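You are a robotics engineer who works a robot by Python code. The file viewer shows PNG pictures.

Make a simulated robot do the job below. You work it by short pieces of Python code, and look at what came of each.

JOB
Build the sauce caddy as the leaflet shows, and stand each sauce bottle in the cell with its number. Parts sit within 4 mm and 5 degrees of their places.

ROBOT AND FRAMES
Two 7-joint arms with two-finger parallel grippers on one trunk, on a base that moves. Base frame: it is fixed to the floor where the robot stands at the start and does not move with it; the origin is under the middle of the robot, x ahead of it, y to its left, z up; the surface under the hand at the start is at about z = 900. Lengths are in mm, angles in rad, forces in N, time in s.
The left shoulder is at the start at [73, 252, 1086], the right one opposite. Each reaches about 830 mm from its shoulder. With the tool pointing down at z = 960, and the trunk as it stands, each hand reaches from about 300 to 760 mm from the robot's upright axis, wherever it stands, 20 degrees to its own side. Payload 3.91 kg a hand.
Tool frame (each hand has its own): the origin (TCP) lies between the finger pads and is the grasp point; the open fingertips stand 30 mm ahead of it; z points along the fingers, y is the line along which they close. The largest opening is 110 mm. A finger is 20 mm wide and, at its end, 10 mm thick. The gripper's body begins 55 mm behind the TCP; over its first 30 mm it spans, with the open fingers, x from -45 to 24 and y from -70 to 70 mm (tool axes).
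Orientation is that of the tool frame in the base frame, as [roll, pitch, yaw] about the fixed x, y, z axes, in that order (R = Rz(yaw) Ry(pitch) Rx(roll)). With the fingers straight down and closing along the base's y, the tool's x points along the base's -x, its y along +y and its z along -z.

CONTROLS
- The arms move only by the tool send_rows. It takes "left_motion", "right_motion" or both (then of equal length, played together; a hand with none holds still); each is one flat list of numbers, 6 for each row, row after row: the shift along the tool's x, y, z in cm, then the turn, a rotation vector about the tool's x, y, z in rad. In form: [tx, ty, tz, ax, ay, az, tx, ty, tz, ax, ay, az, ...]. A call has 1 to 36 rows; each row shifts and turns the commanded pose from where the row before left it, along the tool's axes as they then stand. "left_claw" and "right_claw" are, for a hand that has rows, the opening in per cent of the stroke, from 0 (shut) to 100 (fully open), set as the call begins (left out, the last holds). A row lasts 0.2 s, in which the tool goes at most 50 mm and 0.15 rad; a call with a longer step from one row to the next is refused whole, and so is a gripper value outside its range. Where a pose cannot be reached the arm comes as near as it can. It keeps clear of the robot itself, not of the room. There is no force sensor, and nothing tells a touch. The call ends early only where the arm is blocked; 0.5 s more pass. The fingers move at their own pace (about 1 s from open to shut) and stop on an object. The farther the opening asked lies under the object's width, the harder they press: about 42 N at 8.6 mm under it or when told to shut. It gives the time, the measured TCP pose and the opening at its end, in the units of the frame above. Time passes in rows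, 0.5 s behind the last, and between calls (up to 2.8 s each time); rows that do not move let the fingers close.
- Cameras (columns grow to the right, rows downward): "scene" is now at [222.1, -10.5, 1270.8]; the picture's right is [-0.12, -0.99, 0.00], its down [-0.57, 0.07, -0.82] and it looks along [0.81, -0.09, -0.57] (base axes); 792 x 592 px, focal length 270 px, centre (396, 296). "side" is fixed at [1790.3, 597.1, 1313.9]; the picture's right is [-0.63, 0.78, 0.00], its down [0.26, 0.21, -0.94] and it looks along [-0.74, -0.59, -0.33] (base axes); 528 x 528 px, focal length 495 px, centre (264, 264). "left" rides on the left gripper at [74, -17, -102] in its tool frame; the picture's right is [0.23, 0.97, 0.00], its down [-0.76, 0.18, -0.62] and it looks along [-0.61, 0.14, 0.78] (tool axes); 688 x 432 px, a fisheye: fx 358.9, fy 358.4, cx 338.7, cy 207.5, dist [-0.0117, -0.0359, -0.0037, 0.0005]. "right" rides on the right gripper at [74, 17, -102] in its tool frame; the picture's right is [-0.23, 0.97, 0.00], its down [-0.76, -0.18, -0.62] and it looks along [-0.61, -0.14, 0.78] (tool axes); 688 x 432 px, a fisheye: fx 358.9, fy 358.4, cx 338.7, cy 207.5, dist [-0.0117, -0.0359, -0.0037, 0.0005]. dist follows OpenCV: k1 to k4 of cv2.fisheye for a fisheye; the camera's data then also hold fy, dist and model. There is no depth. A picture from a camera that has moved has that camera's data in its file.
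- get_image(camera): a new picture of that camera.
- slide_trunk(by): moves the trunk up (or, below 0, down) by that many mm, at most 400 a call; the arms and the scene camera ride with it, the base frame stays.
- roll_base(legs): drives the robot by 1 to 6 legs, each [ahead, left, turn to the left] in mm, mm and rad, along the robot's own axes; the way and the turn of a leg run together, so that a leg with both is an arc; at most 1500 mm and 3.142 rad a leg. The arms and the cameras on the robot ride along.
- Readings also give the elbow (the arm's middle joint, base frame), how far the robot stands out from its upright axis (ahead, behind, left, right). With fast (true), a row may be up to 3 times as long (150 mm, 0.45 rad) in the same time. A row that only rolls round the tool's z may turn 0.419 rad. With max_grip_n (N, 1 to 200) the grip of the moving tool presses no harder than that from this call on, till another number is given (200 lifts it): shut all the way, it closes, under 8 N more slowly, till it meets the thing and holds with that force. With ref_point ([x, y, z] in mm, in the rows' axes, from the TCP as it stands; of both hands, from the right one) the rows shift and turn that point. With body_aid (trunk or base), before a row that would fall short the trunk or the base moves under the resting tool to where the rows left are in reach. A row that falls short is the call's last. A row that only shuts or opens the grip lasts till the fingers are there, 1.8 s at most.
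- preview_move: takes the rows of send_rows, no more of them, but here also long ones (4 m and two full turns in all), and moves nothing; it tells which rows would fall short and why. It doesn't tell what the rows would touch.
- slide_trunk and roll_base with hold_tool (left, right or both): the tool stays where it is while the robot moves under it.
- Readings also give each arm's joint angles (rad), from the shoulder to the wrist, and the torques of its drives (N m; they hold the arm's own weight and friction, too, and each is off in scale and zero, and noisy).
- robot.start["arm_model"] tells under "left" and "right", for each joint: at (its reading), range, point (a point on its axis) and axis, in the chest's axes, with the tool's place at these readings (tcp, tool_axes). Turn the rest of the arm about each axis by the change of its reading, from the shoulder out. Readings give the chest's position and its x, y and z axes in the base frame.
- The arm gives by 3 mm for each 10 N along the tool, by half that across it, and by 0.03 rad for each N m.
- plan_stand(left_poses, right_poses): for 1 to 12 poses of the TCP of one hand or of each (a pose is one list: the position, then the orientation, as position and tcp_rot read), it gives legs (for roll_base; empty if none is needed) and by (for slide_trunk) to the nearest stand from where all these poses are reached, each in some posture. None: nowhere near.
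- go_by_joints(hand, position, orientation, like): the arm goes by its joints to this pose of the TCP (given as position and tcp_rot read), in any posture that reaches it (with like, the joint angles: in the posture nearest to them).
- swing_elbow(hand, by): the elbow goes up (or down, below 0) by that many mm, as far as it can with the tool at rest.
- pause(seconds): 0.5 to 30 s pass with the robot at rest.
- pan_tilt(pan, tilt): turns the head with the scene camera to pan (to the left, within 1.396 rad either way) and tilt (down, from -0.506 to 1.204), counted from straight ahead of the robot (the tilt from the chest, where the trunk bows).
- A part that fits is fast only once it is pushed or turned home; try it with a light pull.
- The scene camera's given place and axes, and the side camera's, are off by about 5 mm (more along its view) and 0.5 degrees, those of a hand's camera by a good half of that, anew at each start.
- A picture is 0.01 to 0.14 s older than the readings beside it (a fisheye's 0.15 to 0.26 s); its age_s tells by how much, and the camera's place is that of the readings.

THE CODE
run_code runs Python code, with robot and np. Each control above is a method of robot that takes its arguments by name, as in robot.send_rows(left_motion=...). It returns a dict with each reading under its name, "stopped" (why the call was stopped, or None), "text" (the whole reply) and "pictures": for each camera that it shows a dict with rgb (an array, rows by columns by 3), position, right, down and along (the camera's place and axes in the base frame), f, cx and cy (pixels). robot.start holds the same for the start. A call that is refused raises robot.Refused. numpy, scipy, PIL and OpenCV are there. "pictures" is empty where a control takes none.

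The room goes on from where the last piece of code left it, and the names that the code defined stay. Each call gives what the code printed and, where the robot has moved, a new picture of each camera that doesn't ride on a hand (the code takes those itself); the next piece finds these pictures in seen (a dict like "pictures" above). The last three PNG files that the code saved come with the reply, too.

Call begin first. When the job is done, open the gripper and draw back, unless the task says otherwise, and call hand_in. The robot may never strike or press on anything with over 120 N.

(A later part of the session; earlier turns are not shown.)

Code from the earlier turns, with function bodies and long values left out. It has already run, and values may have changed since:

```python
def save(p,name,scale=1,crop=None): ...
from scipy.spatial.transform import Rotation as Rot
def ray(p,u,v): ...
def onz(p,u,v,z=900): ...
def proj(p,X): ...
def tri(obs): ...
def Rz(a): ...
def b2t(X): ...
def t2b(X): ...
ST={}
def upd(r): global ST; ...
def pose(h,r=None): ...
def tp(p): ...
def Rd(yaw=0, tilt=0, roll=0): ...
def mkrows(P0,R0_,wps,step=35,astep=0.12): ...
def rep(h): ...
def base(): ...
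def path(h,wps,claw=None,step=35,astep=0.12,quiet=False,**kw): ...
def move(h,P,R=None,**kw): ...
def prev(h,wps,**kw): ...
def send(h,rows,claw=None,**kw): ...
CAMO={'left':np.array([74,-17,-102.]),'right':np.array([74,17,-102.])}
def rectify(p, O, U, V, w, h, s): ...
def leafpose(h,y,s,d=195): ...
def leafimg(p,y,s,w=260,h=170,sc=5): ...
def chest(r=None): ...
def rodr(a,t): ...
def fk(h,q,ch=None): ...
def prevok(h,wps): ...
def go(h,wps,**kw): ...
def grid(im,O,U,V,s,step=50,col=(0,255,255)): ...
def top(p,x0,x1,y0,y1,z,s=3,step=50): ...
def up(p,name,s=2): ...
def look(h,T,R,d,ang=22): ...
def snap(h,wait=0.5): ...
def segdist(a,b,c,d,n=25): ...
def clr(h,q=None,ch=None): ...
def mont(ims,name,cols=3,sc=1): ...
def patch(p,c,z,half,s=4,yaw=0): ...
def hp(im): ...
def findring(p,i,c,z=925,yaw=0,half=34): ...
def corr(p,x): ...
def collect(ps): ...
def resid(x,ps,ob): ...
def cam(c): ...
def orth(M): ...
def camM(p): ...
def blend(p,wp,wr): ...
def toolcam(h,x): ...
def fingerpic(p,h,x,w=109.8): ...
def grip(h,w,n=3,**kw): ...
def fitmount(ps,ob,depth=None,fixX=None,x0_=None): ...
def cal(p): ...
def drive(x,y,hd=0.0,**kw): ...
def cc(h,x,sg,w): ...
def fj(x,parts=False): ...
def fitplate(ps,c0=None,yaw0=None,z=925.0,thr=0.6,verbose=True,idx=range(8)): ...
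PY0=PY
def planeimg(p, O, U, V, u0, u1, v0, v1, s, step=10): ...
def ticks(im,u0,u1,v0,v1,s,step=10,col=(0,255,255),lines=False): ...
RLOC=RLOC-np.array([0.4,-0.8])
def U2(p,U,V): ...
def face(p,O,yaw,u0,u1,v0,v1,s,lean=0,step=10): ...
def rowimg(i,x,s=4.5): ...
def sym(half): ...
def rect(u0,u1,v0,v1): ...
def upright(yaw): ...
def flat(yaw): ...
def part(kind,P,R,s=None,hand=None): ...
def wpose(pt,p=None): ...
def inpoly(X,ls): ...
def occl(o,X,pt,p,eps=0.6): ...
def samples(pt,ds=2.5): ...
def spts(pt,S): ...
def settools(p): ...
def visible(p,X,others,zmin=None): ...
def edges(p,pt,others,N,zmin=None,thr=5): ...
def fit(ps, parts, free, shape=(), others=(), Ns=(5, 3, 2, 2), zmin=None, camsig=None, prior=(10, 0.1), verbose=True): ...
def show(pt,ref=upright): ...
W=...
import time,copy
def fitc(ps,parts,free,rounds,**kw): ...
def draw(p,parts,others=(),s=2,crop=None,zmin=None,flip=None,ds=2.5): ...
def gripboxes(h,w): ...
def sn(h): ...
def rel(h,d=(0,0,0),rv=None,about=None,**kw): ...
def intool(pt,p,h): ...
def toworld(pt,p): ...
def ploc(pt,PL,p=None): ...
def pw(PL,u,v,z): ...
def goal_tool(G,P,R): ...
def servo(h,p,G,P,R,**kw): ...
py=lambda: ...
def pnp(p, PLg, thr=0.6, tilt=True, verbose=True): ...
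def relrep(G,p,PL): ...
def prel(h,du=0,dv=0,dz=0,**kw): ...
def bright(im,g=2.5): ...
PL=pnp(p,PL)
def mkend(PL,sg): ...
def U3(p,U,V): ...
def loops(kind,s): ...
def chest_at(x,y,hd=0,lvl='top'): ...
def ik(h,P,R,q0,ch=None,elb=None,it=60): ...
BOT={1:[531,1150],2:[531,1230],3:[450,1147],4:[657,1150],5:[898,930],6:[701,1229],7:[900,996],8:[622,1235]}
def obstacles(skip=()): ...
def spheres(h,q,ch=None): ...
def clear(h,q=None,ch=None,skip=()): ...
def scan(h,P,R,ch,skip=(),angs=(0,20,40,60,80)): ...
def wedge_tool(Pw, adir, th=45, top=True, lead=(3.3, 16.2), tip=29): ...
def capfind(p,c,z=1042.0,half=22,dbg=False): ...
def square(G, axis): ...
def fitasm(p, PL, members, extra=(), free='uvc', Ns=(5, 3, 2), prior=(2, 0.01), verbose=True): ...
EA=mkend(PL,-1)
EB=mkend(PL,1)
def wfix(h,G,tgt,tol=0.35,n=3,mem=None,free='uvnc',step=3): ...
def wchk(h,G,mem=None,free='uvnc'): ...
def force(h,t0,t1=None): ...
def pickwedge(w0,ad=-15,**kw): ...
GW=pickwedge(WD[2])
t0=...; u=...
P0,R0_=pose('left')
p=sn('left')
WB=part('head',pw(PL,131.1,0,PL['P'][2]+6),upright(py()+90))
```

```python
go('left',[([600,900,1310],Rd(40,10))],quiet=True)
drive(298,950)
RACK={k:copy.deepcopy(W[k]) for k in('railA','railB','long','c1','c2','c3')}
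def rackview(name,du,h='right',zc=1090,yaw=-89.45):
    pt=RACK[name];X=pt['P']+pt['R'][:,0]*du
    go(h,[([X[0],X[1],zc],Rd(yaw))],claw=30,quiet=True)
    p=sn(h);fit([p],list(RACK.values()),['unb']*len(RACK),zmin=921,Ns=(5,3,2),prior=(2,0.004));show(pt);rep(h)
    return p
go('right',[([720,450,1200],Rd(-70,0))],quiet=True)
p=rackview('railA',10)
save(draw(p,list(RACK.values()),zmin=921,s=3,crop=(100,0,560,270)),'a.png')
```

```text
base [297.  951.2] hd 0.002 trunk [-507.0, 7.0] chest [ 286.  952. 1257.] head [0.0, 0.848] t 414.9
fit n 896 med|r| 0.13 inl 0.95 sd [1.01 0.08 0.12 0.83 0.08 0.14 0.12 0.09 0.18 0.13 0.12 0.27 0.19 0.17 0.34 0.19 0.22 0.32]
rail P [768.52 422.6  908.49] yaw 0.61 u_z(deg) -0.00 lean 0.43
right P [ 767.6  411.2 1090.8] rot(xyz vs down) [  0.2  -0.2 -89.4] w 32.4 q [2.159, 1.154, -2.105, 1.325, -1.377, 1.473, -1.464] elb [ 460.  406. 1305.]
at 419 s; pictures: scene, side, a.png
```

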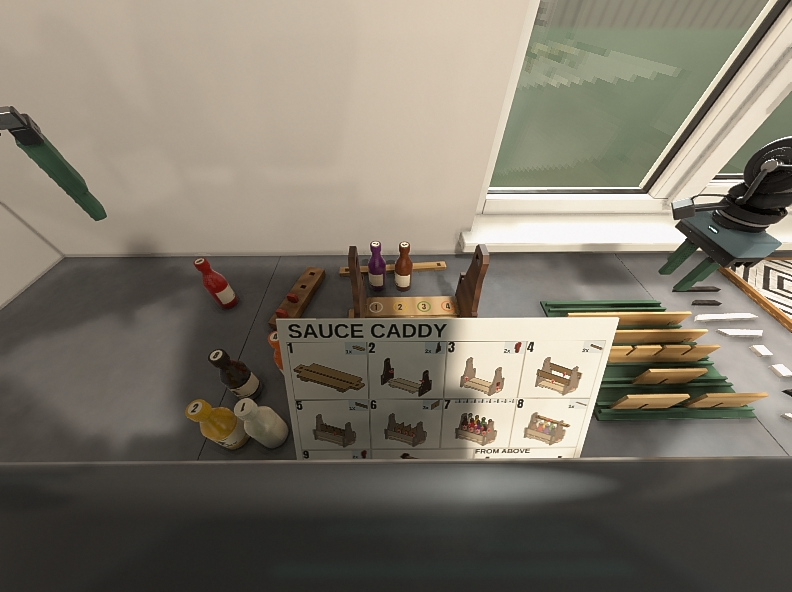

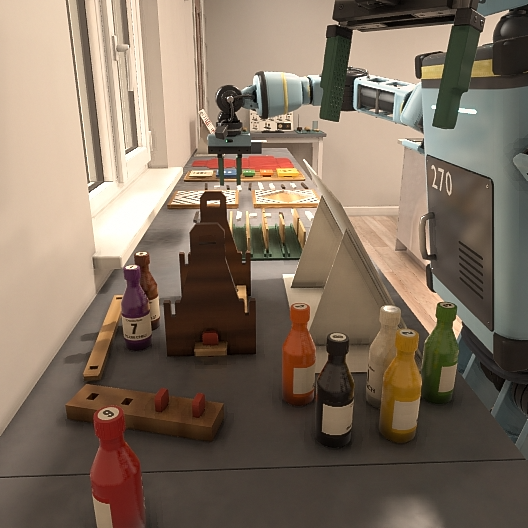

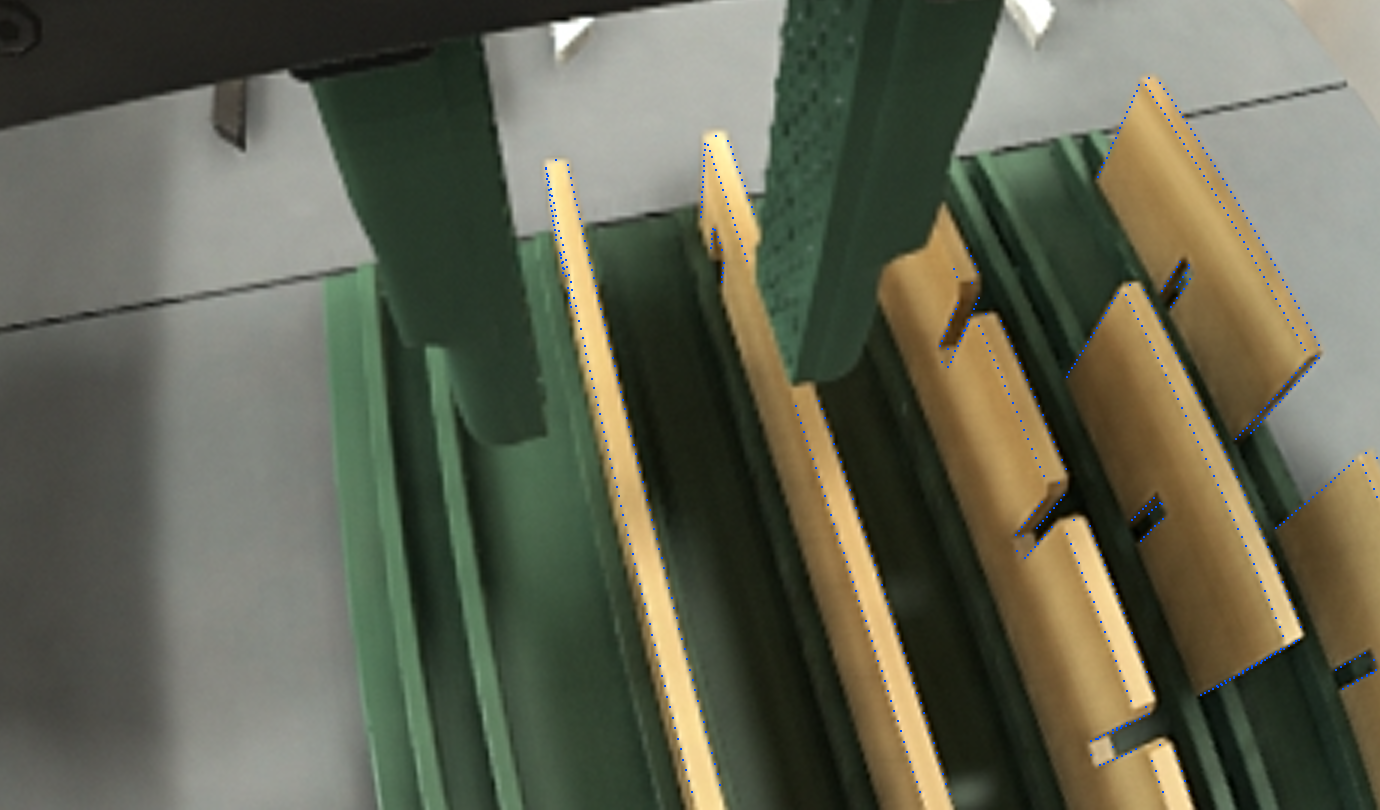

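```python
def rackfit(p,name,free='uvnb'):
    R_={k:copy.deepcopy(W[k]) for k in RACK}
    for k in R_: R_[k]['sel']=lambda X: X[:,1]>13
    ref=R_[name];fitasm(p,ref,[v for k,v in R_.items() if k!=name],free=free,Ns=(6,3,2),prior=(2,0.004))
    fit([p],[ref],['n'],others=[v for k,v in R_.items() if k!=name],Ns=(3,2),prior=(1,0.004),verbose=False);ref.pop('sel');return ref
def pickrack(name,du,depth,p,h='right',lift=70):
    pt=rackfit(p,name);H=pt['s']['H'];tgt=lambda pt: pt['P']+pt['R']@[du,H-depth+29,0]
    rel(h,tgt(pt)+[0,0,8]-p['tools'][h][0],step=20,claw=22,quiet=True)
    p=sn(h);pt=rackfit(p,name);rel(h,tgt(pt)-p['tools'][h][0],step=4,quiet=True)
    p=sn(h);pt=rackfit(p,name);G=intool(pt,p,h);print('G',G['P'],G['R'].round(3))
    print('width',grip(h,0,6,max_grip_n=200));p2=sn(h)
    rel(h,[0,0,lift],step=8,quiet=True);rep(h)
    del RACK[name]
    square(G,2);G['P'][1]=0;p3=sn(h);fit([p3],[G],['nb'],Ns=(3,2),prior=(1,0.004));print('G',G['P'],G['R'].round(3))
    mont([draw(p,[pt]+list(RACK.values()),zmin=921,s=2,crop=(100,0,560,270)),draw(p3,[G],s=2,crop=(100,0,560,270))],'a.png',1)
    return G
GR=pickrack('railA',8,22,p)
```

```text
asm [768.43 422.69 907.68] yaw 0.62 n 894 med 0.21 sd [0.12 0.16 0.07 0.07]
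asm [767.91 423.29 907.6 ] yaw 0.61 n 553 med 0.33 sd [0.14 0.09 0.06 0.09]
asm [768.45 422.74 908.02] yaw 0.64 n 506 med 0.35 sd [0.14 0.09 0.06 0.1 ]
G [ 9.32  0.11 58.53] [[-1.   -0.    0.  ]
 [-0.    0.01 -1.  ]
 [ 0.   -1.   -0.01]]
width 4.9
right P [ 767.8  414.3 1037.1] rot(xyz vs down) [  0.2  -0.2 -89.4] w 4.9 q [2.032, 1.148, -2.103, 1.328, -1.391, 1.353, -1.454] elb [ 465.  405. 1287.]
fit n 79 med|r| 0.19 inl 0.94 sd [0.08 0.22]
G [ 9.32  0.1  58.53] [[-1. -0.  0.]
 [-0.  0. -1.]
 [ 0. -1. -0.]]
at 427 s; pictures: scene, side, a.png
```

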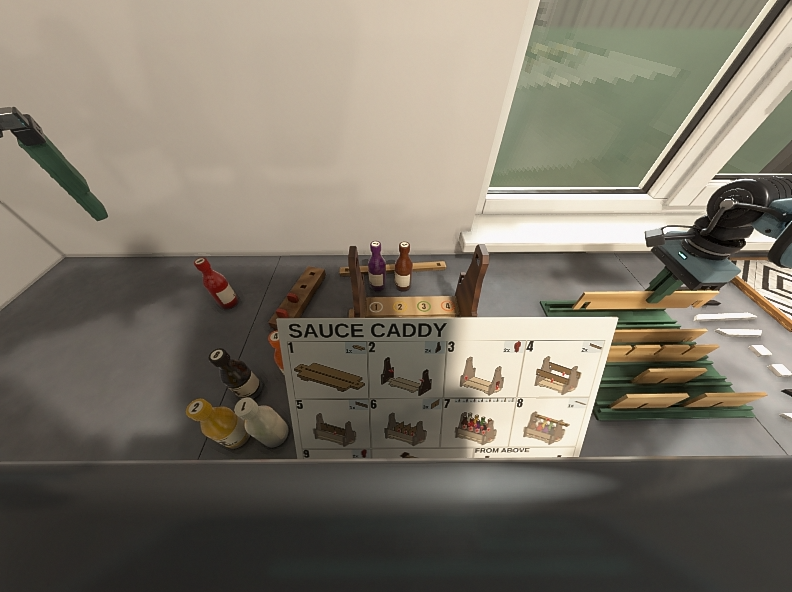

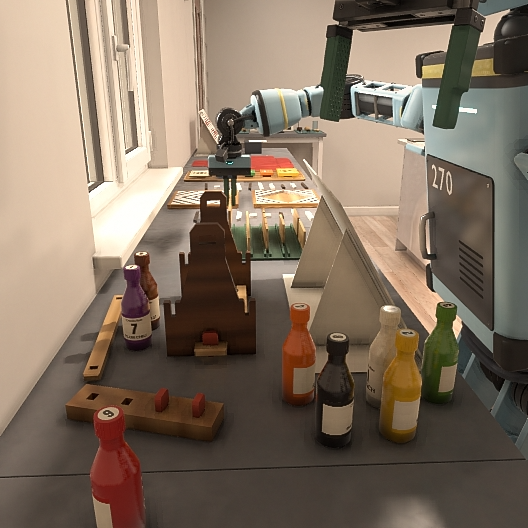

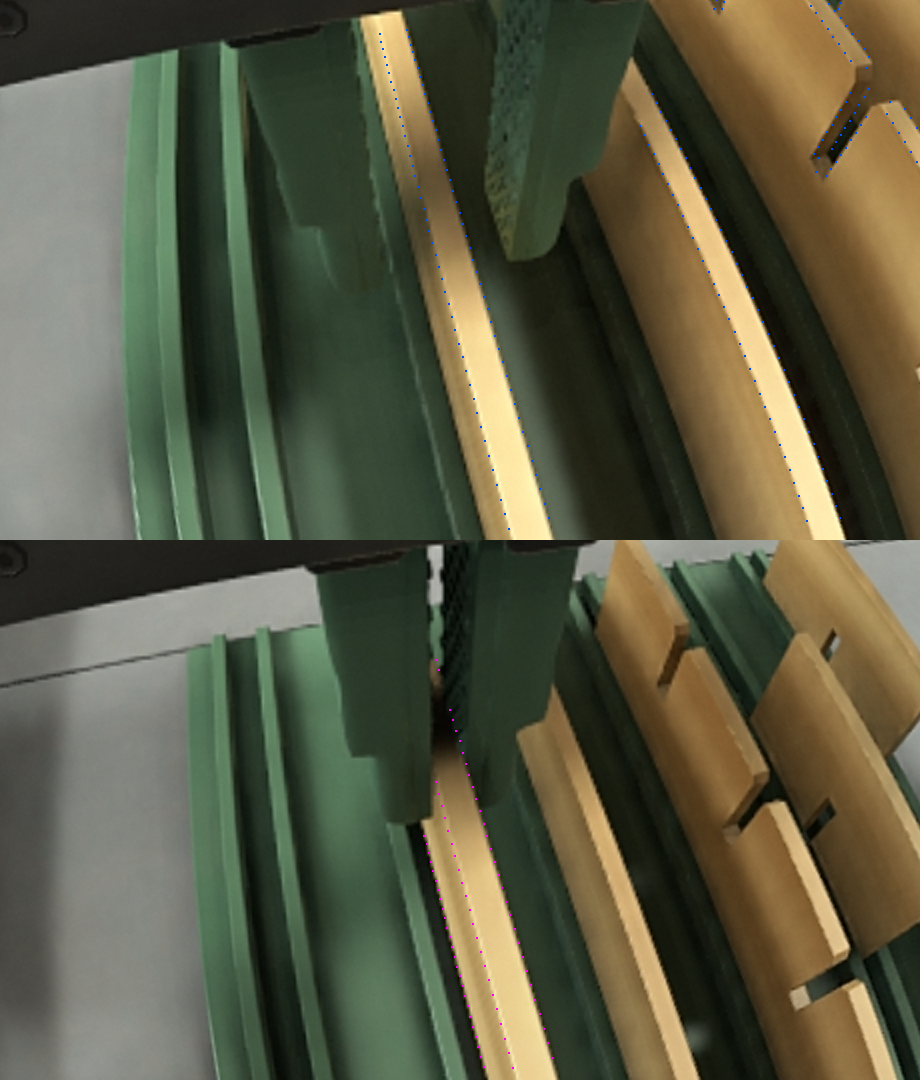

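```python
def elbup(h,by=80):
    upd(robot.swing_elbow(hand=h,by=by));print('elb',b2t(ST[h+'_elbow']).round(0),clear(h))
PL['P'][2]=919;EA=mkend(PL,-1);EB=mkend(PL,1)
Pg,Rg=goal_tool(GR,pw(PL,0,58.3,1140),upright(py()));print(Pg)
go('right',[([768,420,1200],None),([800,700,1200],None),(Pg,Rg)],step=30);elbup('right')
go('right',[(Pg-[0,0,100],Rg)],step=15);elbup('right',40)
p=sn('right');fitasm(p,PL,[EA,EB],[GR],free='uvnc');relrep(GR,p,PL)
RLo=Rd(-35,28);PLo=np.array([715,1190,1170.])-RLo@CAMO['left'];print(PLo)
go('left',[([700,1200,1260],Rd(-10,20)),(PLo,RLo)],claw=100);print(clear('left'))
l=sn('left')
save(draw(p,[GR,PL,EA,EB],s=2,crop=(0,0,688,290)),'a.png');save(bright(draw(l,[GR,PL,EA,EB],s=2,crop=(0,0,688,290)),1.3),'b.png')
```

```text
[ 846.35  896.32 1198.57]
right P [ 845.2  898.9 1200.2] rot(xyz vs down) [ -0.1   0.2 -88.7] w 4.9 q [2.122, 0.112, -1.874, 0.998, -1.1, 1.581, -0.763] elb [ 622.  690. 1376.]
elb [ 586.  746. 1432.] {'upper': (168, 20), 'fore': (121, 'wall'), 'hand': (99, 'wall'), 'cam': (137, 'wall')}
right P [ 846.4  896.4 1097.8] rot(xyz vs down) [  0.3  -0.2 -88.8] w 4.9 q [2.138, 0.059, -2.246, 1.11, -0.888, 1.243, -0.799] elb [ 620.  703. 1367.]
elb [ 609.  730. 1392.] {'upper': (138, 20), 'fore': (119, 'wall'), 'hand': (72, 30), 'cam': (90, 30)}
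asm [786.23 902.96 917.73] yaw 0.96 n 256 med 0.22 sd [0.37 0.13 0.34 0.15]
in plate frame: u,v,z [  -0.75   60.71 1041.15] | yaw 0.14  uz 0.00  lean -0.26
[ 817.5  1138.98 1114.68]
left P [ 819.8 1136.5 1115.3] rot(xyz vs down) [ -0.  -27.8 -34.9] w 109.7 q [1.906, 0.82, -1.723, 1.815, -1.651, 1.072, -2.712] elb [ 553. 1427. 1295.]
{'upper': (202, 3), 'fore': (155, 20), 'hand': (77, 30), 'cam': (120, 4)}
at 441 s; pictures: scene, side, a.png, b.png
```

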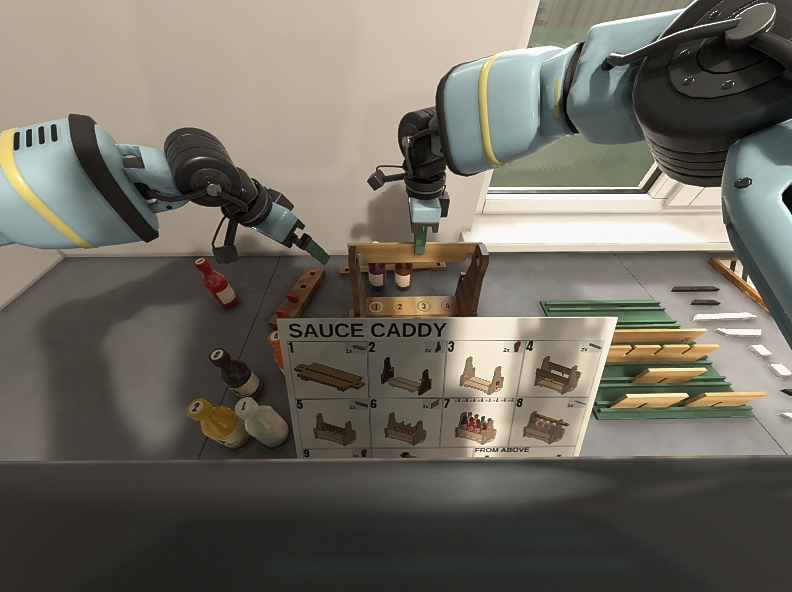

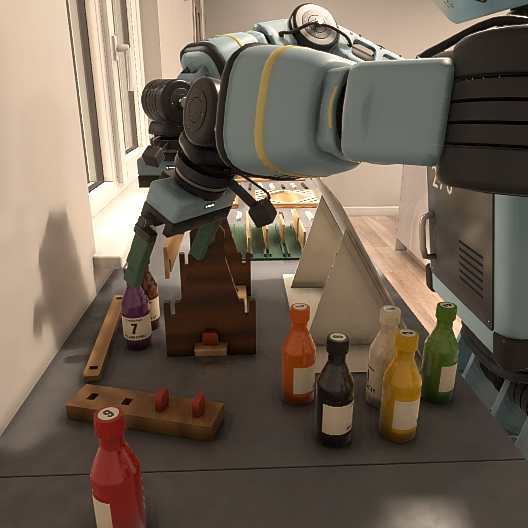

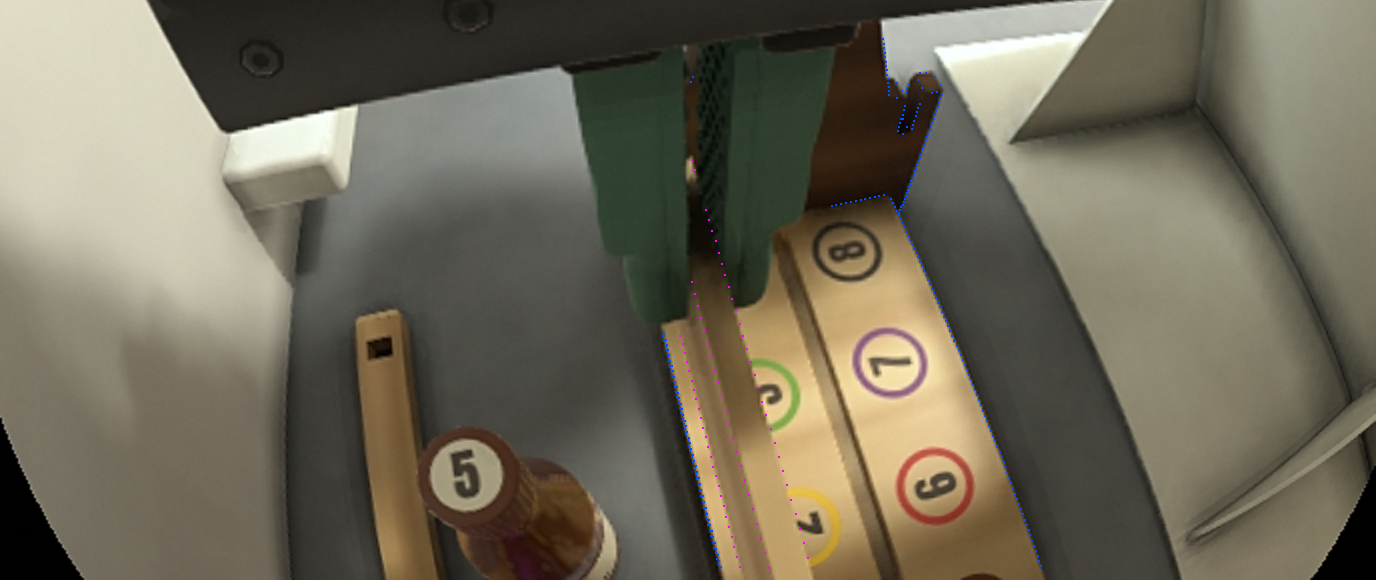

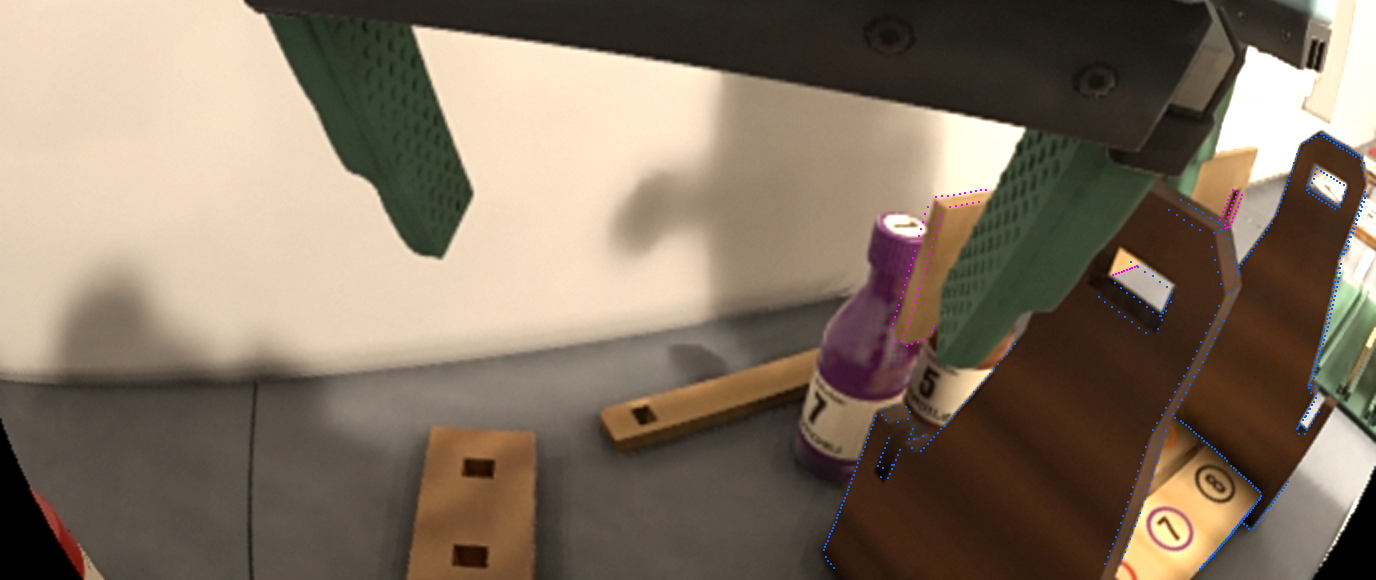

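```python
RL3=np.c_[-RLOC[:,1],RLOC[:,0],np.full(8,6.0)]
def ringobs(p,PL,occ):
    out=[];yaw0=np.arctan2(PL['R'][0,0],-PL['R'][1,0]);th=np.linspace(0,2*np.pi,16,endpoint=False)
    for i in range(8):
        X=PL['P']+PL['R']@RL3[i];C=X+np.c_[18.5*np.cos(th),18.5*np.sin(th),np.full(16,0.5)]
        if not visible(p,C,occ)[0].all(): continue
        uv,m=findring(p,i,X[:2],X[2],yaw0-PY0,half=28)
        if uv is not None and m>0.7: out.append((i,uv))
    return out
def fitasm(p,PL,members,extra=(),free='uvc',Ns=(5,3,2),prior=(2,0.01),verbose=True):
    ps=p if isinstance(p,list) else [p];allm=[PL]+list(members)
    for N in Ns:
        E=[(q,pt,edges(q,pt,allm+list(extra),N)) for q in ps for pt in allm];E=[e for e in E if e[2] is not None]
        RG=[(q,PL['P']+PL['R']@RL3[i],uv) for q in ps for i,uv in ringobs(q,PL,list(members)+list(extra))] if PL['kind']=='plate' else []
        ii=['uvnabc'.index(c) for c in free];c0=PL['P'].copy();Rp=PL['R'].copy()
        def T(x):
            d=np.zeros(6);d[ii]=x;dR=Rot.from_rotvec(Rp@d[3:]/100).as_matrix();return dR,c0+Rp@d[:3]-dR@c0
        XS=[spts(pt,e[0])[0]@pt['R'].T+pt['P'] for q,pt,e in E]
        def f(x):
            dR,t=T(x);return np.concatenate([((np.atleast_2d(proj(q,X@dR.T+t))-e[1])*e[2]).sum(1)*e[3] for (q,pt,e),X in zip(E,XS)]+[proj(q,dR@X+t)-uv for q,X,uv in RG])
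        x=np.zeros(len(ii));r0=f(x);J=np.stack([(f(0.01*np.eye(len(x))[i])-r0)/0.01 for i in range(len(x))],1)
        pw_=np.array([1/prior[0] if c<3 else 1/(100*prior[1]) for c in ii]);c=max(0.35,N/5);nr=2*len(RG)
        for it in range(15):
            r=r0+J@x;w=1/(1+(r/c)**2)
            if nr: w[-nr:]=40/(1+(r[-nr:]/(2*c))**2)
            A=J.T@(J*w[:,None])+np.diag(pw_**2);x=-np.linalg.solve(A,J.T@(w*r0))
        dR,t=T(x)
        for pt in allm: pt['P']=dR@pt['P']+t;pt['R']=dR@pt['R']
    if verbose: print('asm',PL['P'].round(2),'yaw %.2f'%np.degrees(np.arctan2(PL['R'][0,0],-PL['R'][1,0])),'n',len(r),'rings',len(RG),'med',np.median(abs(r)).round(2),'sd',np.sqrt(np.diag(np.linalg.inv(A))).round(2))
def asmcopy(PL,mem):
    return copy.deepcopy(PL),[copy.deepcopy(m) for m in mem]
def observe(l,G,mem,free='uvn',hide=()):
    # held part against the assembly, both fitted in the other hand's picture
    PLl,ml=asmcopy(PL,mem);g=toworld(G,l)
    fitasm(l,PLl,ml,[g]+list(hide),free='uvnc',Ns=(6,3,2));fit([l],[g],[free],others=[PLl]+ml+list(hide),Ns=(6,3,2),prior=(1.5,0.003));relrep(g,l,PLl)
    return PLl,ml,g
fitasm(p,PL,[EA,EB],[GR],free='uvnc');u=relrep(GR,p,PL)
prel('right',-u[0],58.3-u[1],1000-u[2],step=8,quiet=True);elbup('right',30)
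p=sn('right');fitasm(p,PL,[EA,EB],[GR],free='uvnc');u=relrep(GR,p,PL)
go('left',[(PLo+[0,-12,-10],Rd(-42,24))]);print(clear('left'))
l=sn('left');a,m,g=observe(l,GR,[EA,EB])
save(bright(draw(l,[g,a]+m,s=4,crop=(100,0,400,220)),1.3),'b.png')
```

```text
asm [786.24 903.78 918.22] yaw 1.09 n 263 rings 2 med 0.32 sd [0.13 0.11 0.3  0.12]
in plate frame: u,v,z [   0.2    60.68 1040.66] | yaw 0.01  uz 0.00  lean -0.26
elb [ 619.  727. 1372.] {'upper': (123, 20), 'fore': (106, 30), 'hand': (57, 30), 'cam': (58, 30)}
asm [787.26 904.4  918.87] yaw 1.17 n 220 rings 2 med 0.31 sd [0.12 0.11 0.26 0.12]
in plate frame: u,v,z [  0.24  58.34 999.31] | yaw 0.01  uz -0.03  lean -0.30
left P [ 817.3 1126.7 1103. ] rot(xyz vs down) [ -0.4 -23.9 -42. ] w 109.7 q [1.894, 0.773, -1.742, 1.752, -1.555, 1.093, -2.889] elb [ 562. 1414. 1294.]
{'upper': (201, 3), 'fore': (158, 30), 'hand': (65, 30), 'cam': (121, 4)}
asm [786.73 904.25 918.23] yaw 1.38 n 460 rings 1 med 0.24 sd [0.27 0.08 0.21 0.06]
fit n 116 med|r| 0.17 inl 0.86 sd [0.85 0.7  0.63]
in plate frame: u,v,z [  1.81  58.58 998.44] | yaw -0.24  uz -0.06  lean -0.32
at 445 s; pictures: scene, side, b.png
```

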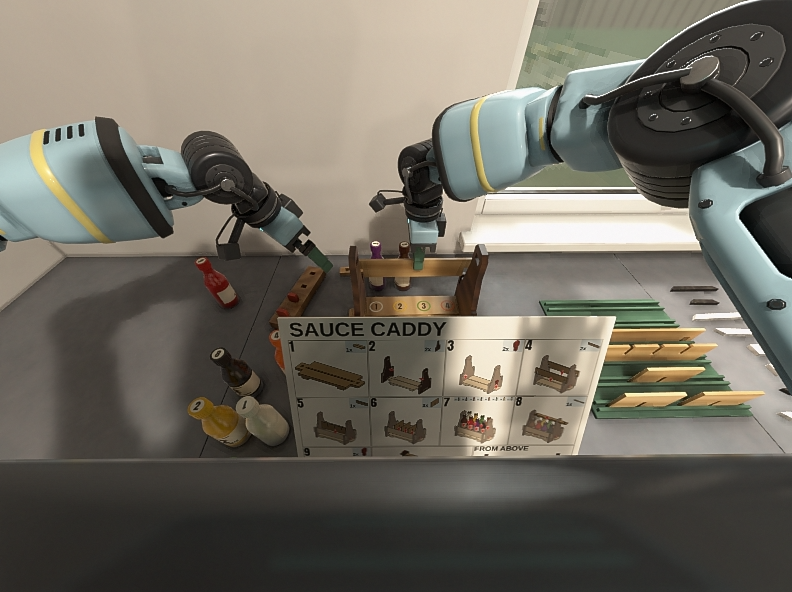

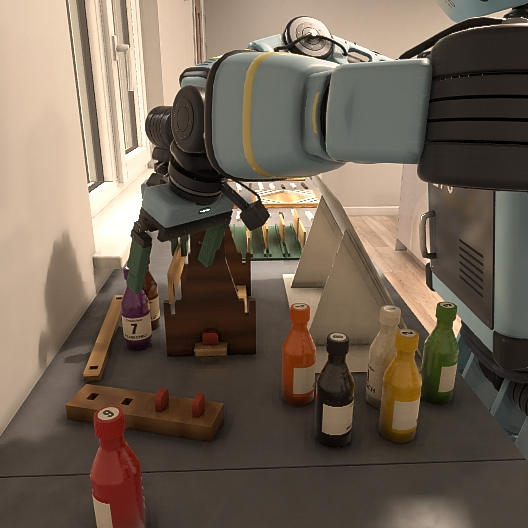

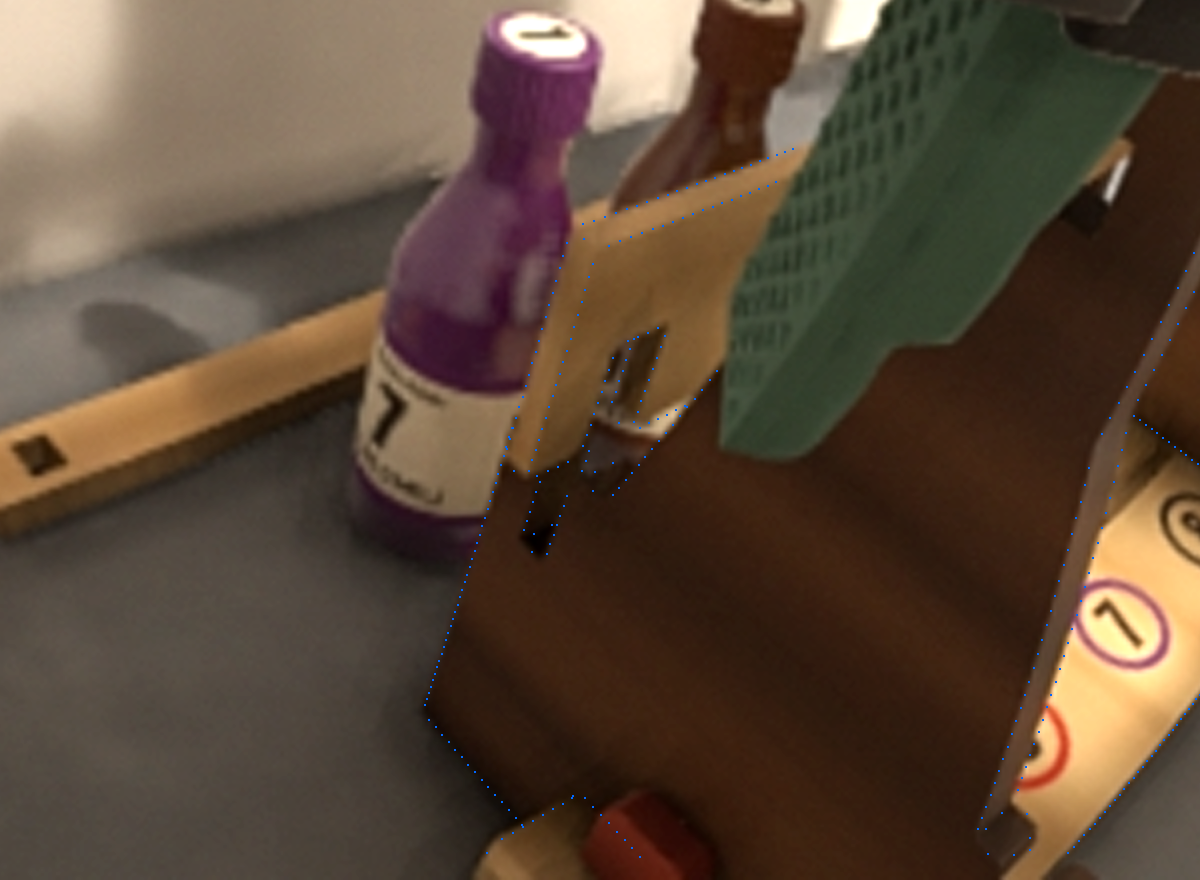

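```python
def rchk(G,mem,h='right'):
    p=sn(h);fitasm(p,PL,mem,[G],free='uvnc',Ns=(4,2),verbose=False);u=relrep(G,p,PL);return p,u
prel('right',-0.5,0,-24,step=4,quiet=True);p,u=rchk(GR,[EA,EB]);t0=ST['right_joint torques'];print(clear('right'))
prel('right',-0.3-u[0],58.3-u[1],-1,step=2,quiet=True)
prel('right',0,0,-9,step=1.5,quiet=True);p,u=rchk(GR,[EA,EB]);print(force('right',t0),clear('right'))
l=sn('left');a,m,g=observe(l,GR,[EA,EB])
save(bright(draw(l,[g,a]+m,s=5,crop=(200,30,380,180)),1.5),'b.png')
```

```text
in plate frame: u,v,z [  0.46  57.83 975.33] | yaw 0.16  uz -0.06  lean -0.38
{'upper': (101, 20), 'fore': (79, 30), 'hand': (44, 5), 'cam': (44, 30)}
in plate frame: u,v,z [ -0.84  58.78 964.96] | yaw 0.15  uz -0.08  lean -0.31
[-1.4  0.2 -0.2] {'upper': (86, 20), 'fore': (66, 30), 'hand': (34, 5), 'cam': (41, 30)}
asm [785.74 904.41 918.87] yaw 1.31 n 438 rings 1 med 0.26 sd [0.35 0.08 0.24 0.07]
fit n 89 med|r| 0.15 inl 0.97 sd [0.86 0.92 0.66]
in plate frame: u,v,z [  1.05  58.65 963.91] | yaw -0.34  uz -0.06  lean -0.32
at 450 s; pictures: scene, side, b.png
```

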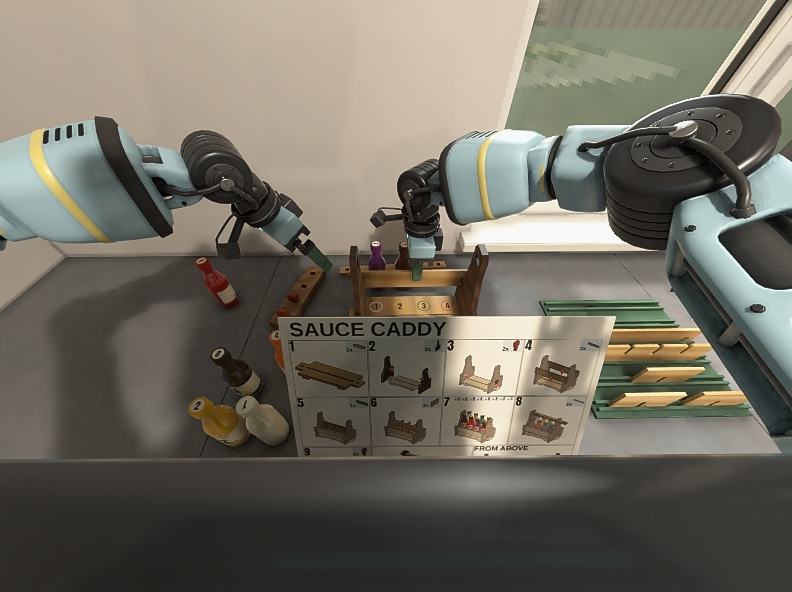

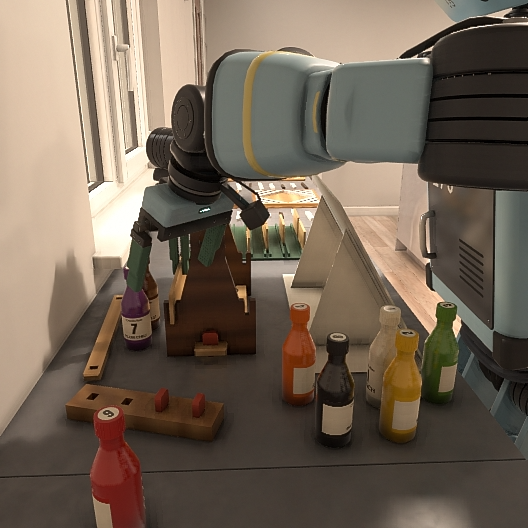

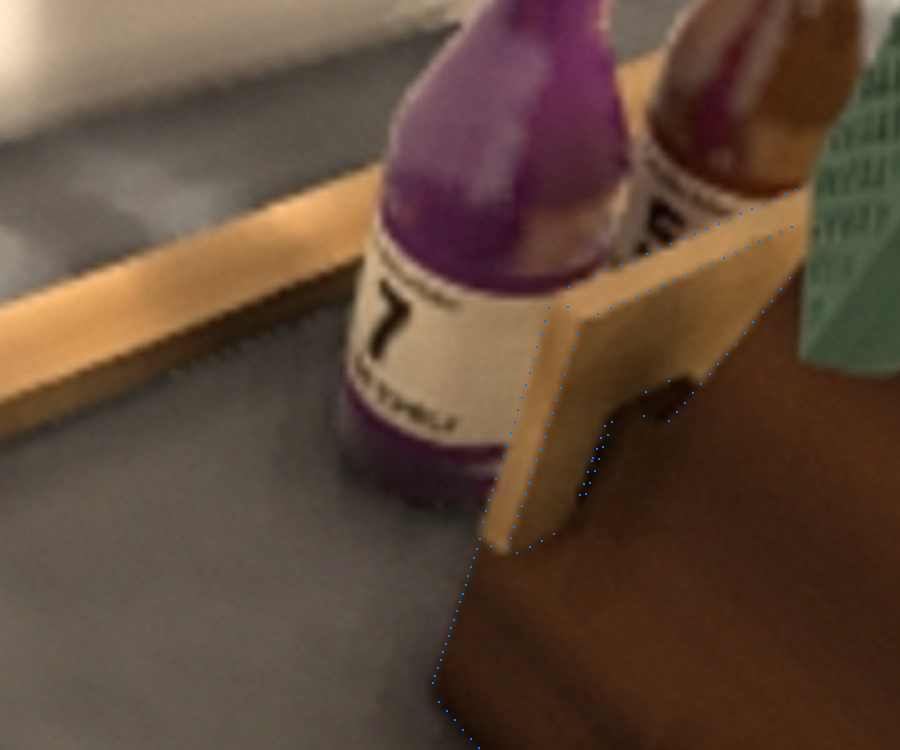

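```python
prel('right',0.2,-0.2,-18,step=3,quiet=True);p,u=rchk(GR,[EA,EB]);print(force('right',t0),clear('right'));t0=ST['right_joint torques']
for i in range(4):
    prel('right',0,0,-1.3,step=1.3,quiet=True);p,u=rchk(GR,[EA,EB]);F=force('right',t0);print(F)
    if F[2]>2.5: break
l=sn('left');a,m,g=observe(l,GR,[EA,EB])
save(bright(draw(l,[g,a]+m,s=5,crop=(200,30,380,180)),1.5),'b.png')
```

```text
in plate frame: u,v,z [ -0.7   59.24 946.71] | yaw 0.19  uz -0.01  lean -0.28
[-1.3 -0.3  0.1] {'upper': (72, 20), 'fore': (50, 30), 'hand': (19, 5), 'cam': (38, 30)}
in plate frame: u,v,z [ -0.83  59.25 945.63] | yaw 0.21  uz -0.02  lean -0.29
[-0.2 -0.   0.2]
in plate frame: u,v,z [ -0.81  59.22 944.99] | yaw 0.19  uz -0.03  lean -0.28
[0.1 0.1 2. ]
in plate frame: u,v,z [ -0.52  59.25 945.12] | yaw 0.22  uz -0.04  lean -0.38
[0.1 0.9 4.9]
asm [786.29 903.63 918.43] yaw 1.19 n 443 rings 1 med 0.21 sd [0.32 0.08 0.23 0.06]
fit n 90 med|r| 0.14 inl 0.96 sd [0.82 0.99 0.63]
in plate frame: u,v,z [  0.64  59.15 944.17] | yaw -0.10  uz -0.06  lean -0.49
at 456 s; pictures: scene, side, b.png
```

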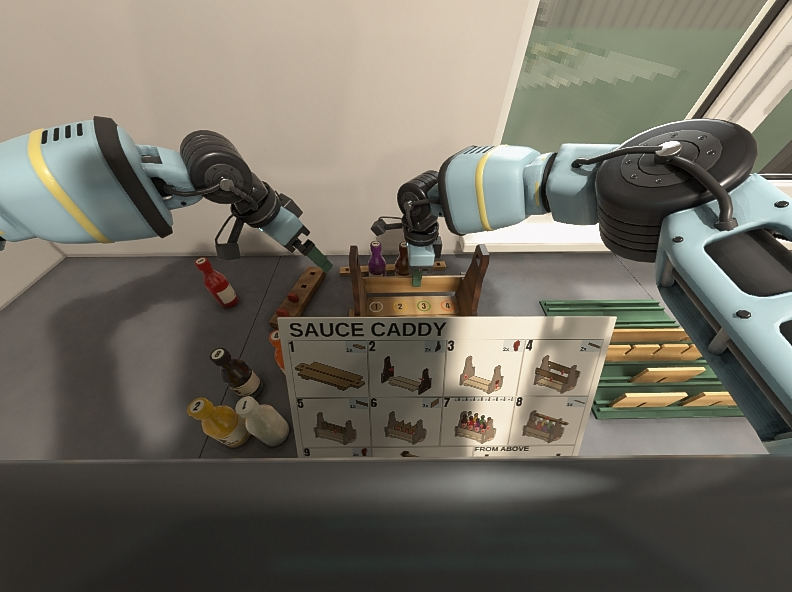

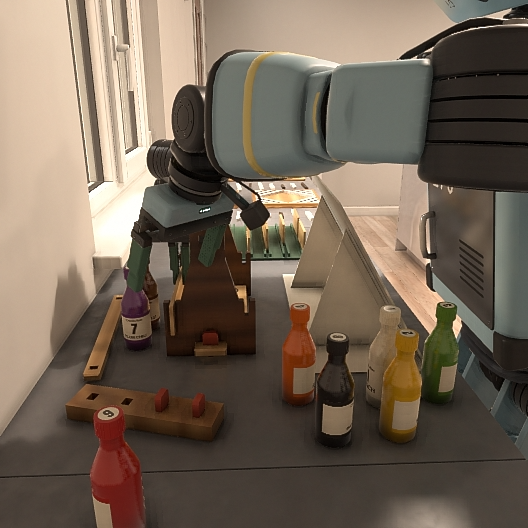

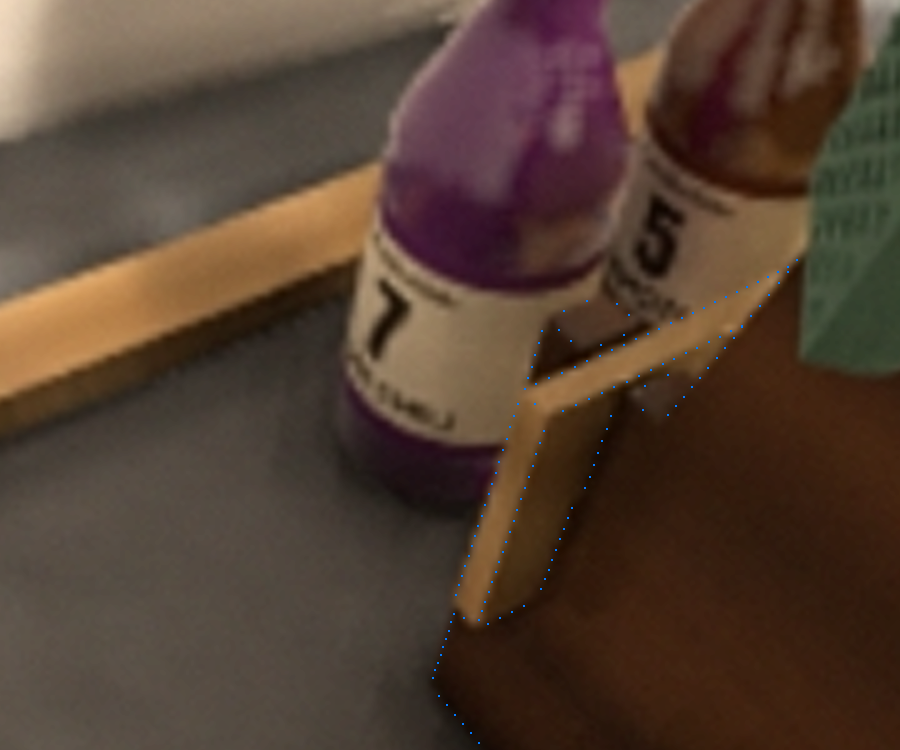

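```python
def release_up(h,w,dz,step=15):
    P0,_=pose(h);path(h,[(P0,None)]*4+[(P0+[0,0,30],None,8),(P0+[0,0,dz],None,step)],claw=w/1.1,quiet=True);print(clear(h))
go('left',[([760,1230,1220],Rd(-10,15)),([640,1260,1290],Rd(20,10))],quiet=True)
release_up('right',14,190,25)
def mkrail(PL,sg): return part('rail',pw(PL,0,58.4*sg,PL['P'][2]+26),upright(py()))
RF=mkrail(PL,1)
go('right',[([790,650,1200],None),([730,430,1180],None)],quiet=True)
p=rackview('railB',20)
GR=pickrack('railB',20,22,p)
```

```text
{'upper': (136, 20), 'fore': (121, 'wall'), 'hand': (98, 'wall'), 'cam': (136, 'wall')}
fit n 693 med|r| 0.16 inl 0.96 sd [1.55 0.1  0.14 0.22 0.08 0.16 0.12 0.09 0.23 0.16 0.13 0.33 0.19 0.17 0.28]
rail P [722.18 423.77 908.51] yaw 0.51 u_z(deg) 0.00 lean -0.39
right P [ 722.3  403.  1092.3] rot(xyz vs down) [  0.1  -0.1 -89.4] w 32.8 q [2.283, 1.292, -2.19, 1.497, -1.421, 1.501, -1.428] elb [ 418.  385. 1300.]
asm [722.19 422.57 907.8 ] yaw 0.48 n 690 rings 0 med 0.19 sd [0.13 0.19 0.08 0.08]
asm [722.67 422.84 911.98] yaw 0.70 n 393 rings 0 med 0.48 sd [0.11 0.16 0.07 0.1 ]
asm [722.07 423.16 907.99] yaw 0.62 n 515 rings 0 med 0.32 sd [0.1  0.09 0.05 0.09]
G [19.42 -0.81 63.53] [[-1.   -0.    0.  ]
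 [-0.   -0.01 -1.  ]
 [ 0.   -1.    0.01]]
width 5.2
right P [ 723.1  401.6 1040.8] rot(xyz vs down) [  0.1  -0.1 -89.4] w 5.2 q [2.082, 1.309, -2.086, 1.497, -1.47, 1.405, -1.424] elb [ 417.  386. 1277.]
fit n 77 med|r| 0.25 inl 0.94 sd [0.07 0.24]
G [19.42  0.07 63.53] [[-1. -0.  0.]
 [-0. -0. -1.]
 [ 0. -1. -0.]]
at 475 s; pictures: scene, side, a.png
```

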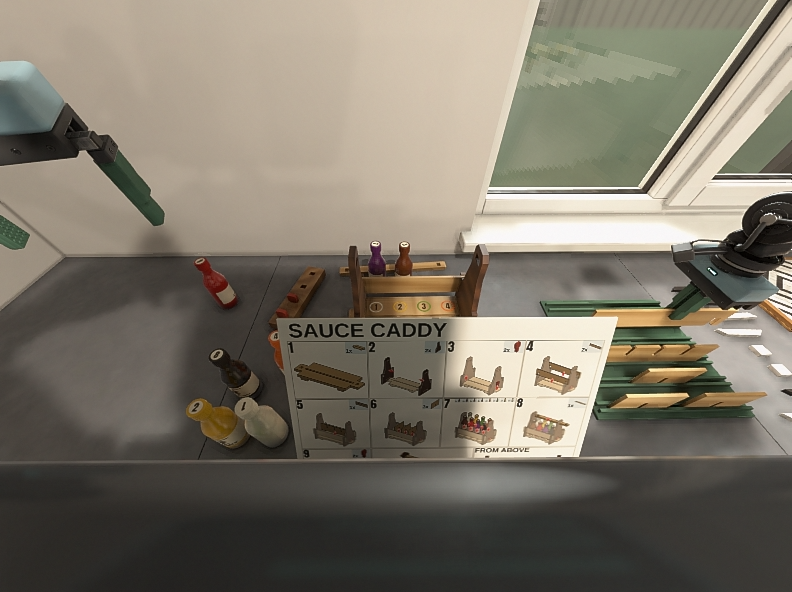

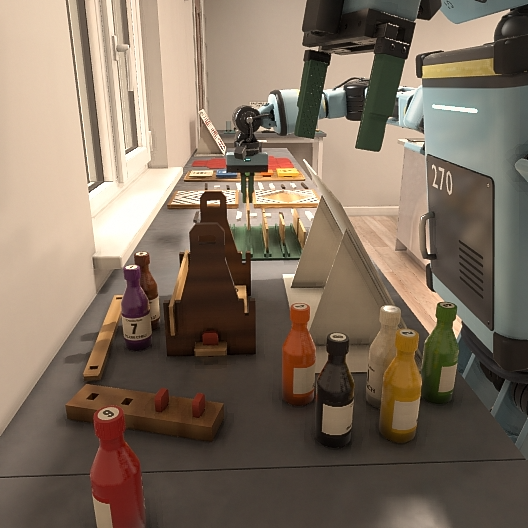

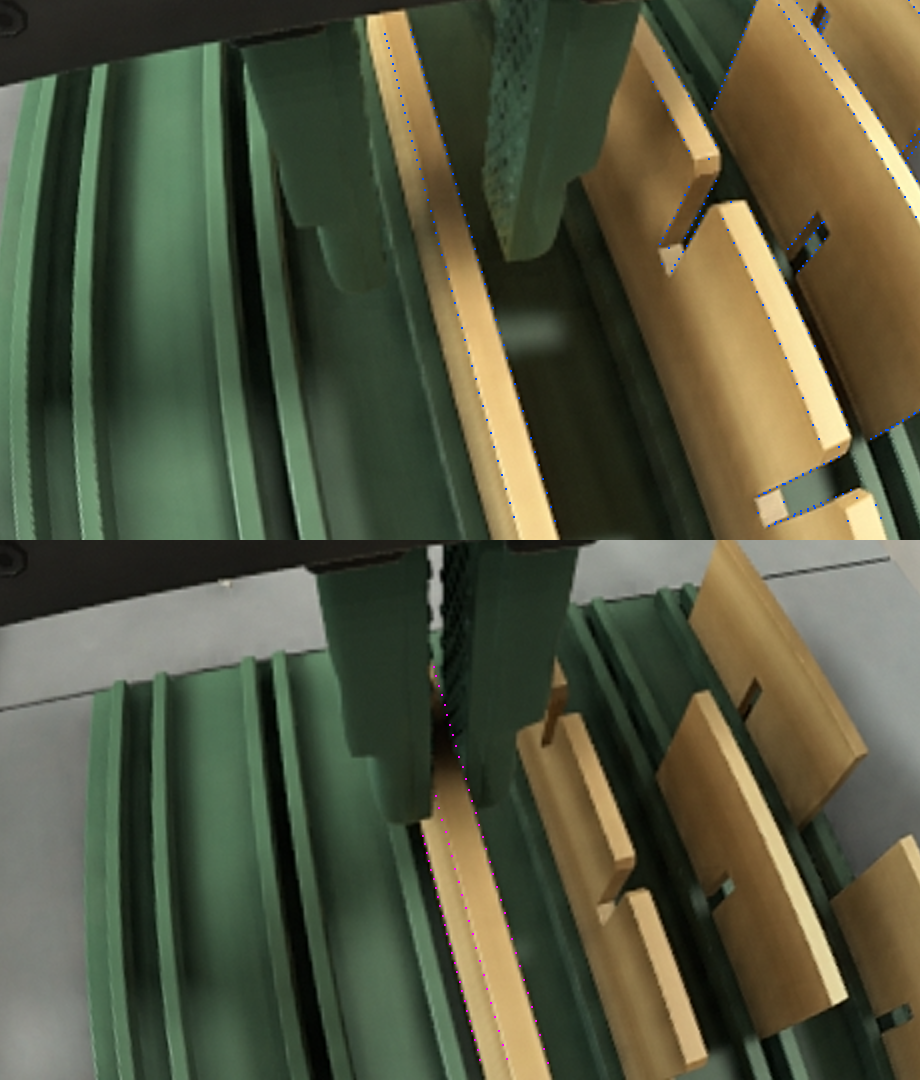

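```python
PL['P'][2]=919;EA=mkend(PL,-1);EB=mkend(PL,1);RF=mkrail(PL,1)
Pg,Rg=goal_tool(GR,pw(PL,0,-58.3,1140),upright(py()));print(Pg)
go('right',[([730,410,1205],None),([735,700,1205],None),(Pg,Rg)],step=30);elbup('right')
go('right',[(Pg-[0,0,100],Rg)],step=15);elbup('right',40)
p=sn('right');fitasm(p,PL,[EA,EB,RF],[GR],free='uvnc',prior=(1.5,0.005));u=relrep(GR,p,PL)
prel('right',-0.3-u[0],-58.4-u[1],1000-u[2],step=8,quiet=True);elbup('right',30)
p=sn('right');fitasm(p,PL,[EA,EB,RF],[GR],free='uvnc',prior=(1.5,0.005));u=relrep(GR,p,PL)
save(draw(p,[GR,PL,EA,EB,RF],s=2,crop=(0,0,688,290)),'a.png')
```

```text
[ 728.25  883.8  1203.54]
right P [ 727.6  885.3 1203.9] rot(xyz vs down) [  0.1  -0.1 -89.4] w 5.2 q [2.253, 0.358, -1.829, 1.641, -1.091, 1.487, -0.384] elb [ 590.  612. 1405.]
elb [ 540.  658. 1488.] {'upper': (202, 20), 'fore': (208, 20), 'hand': (116, 20), 'cam': (181, 30)}
right P [ 725.7  883.1 1099.9] rot(xyz vs down) [ -0.3  -0.1 -88.8] w 5.2 q [2.461, 0.237, -2.248, 1.778, -0.935, 1.059, -0.456] elb [ 589.  644. 1429.]
elb [ 567.  684. 1460.] {'upper': (173, 20), 'fore': (125, 20), 'hand': (57, 20), 'cam': (85, 30)}
asm [788.45 903.7  918.05] yaw 1.02 n 368 rings 3 med 0.37 sd [0.12 0.09 0.24 0.11]
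in plate frame: u,v,z [   0.99  -62.73 1037.32] | yaw 0.13  uz 0.05  lean 0.42
elb [ 571.  717. 1457.] {'upper': (175, 20), 'fore': (105, 20), 'hand': (50, 30), 'cam': (54, 30)}
asm [787.85 903.15 918.87] yaw 0.98 n 336 rings 3 med 0.48 sd [0.11 0.09 0.2  0.11]
in plate frame: u,v,z [ -0.78 -59.14 999.68] | yaw 0.17  uz 0.09  lean 0.41
at 489 s; pictures: scene, side, a.png
```

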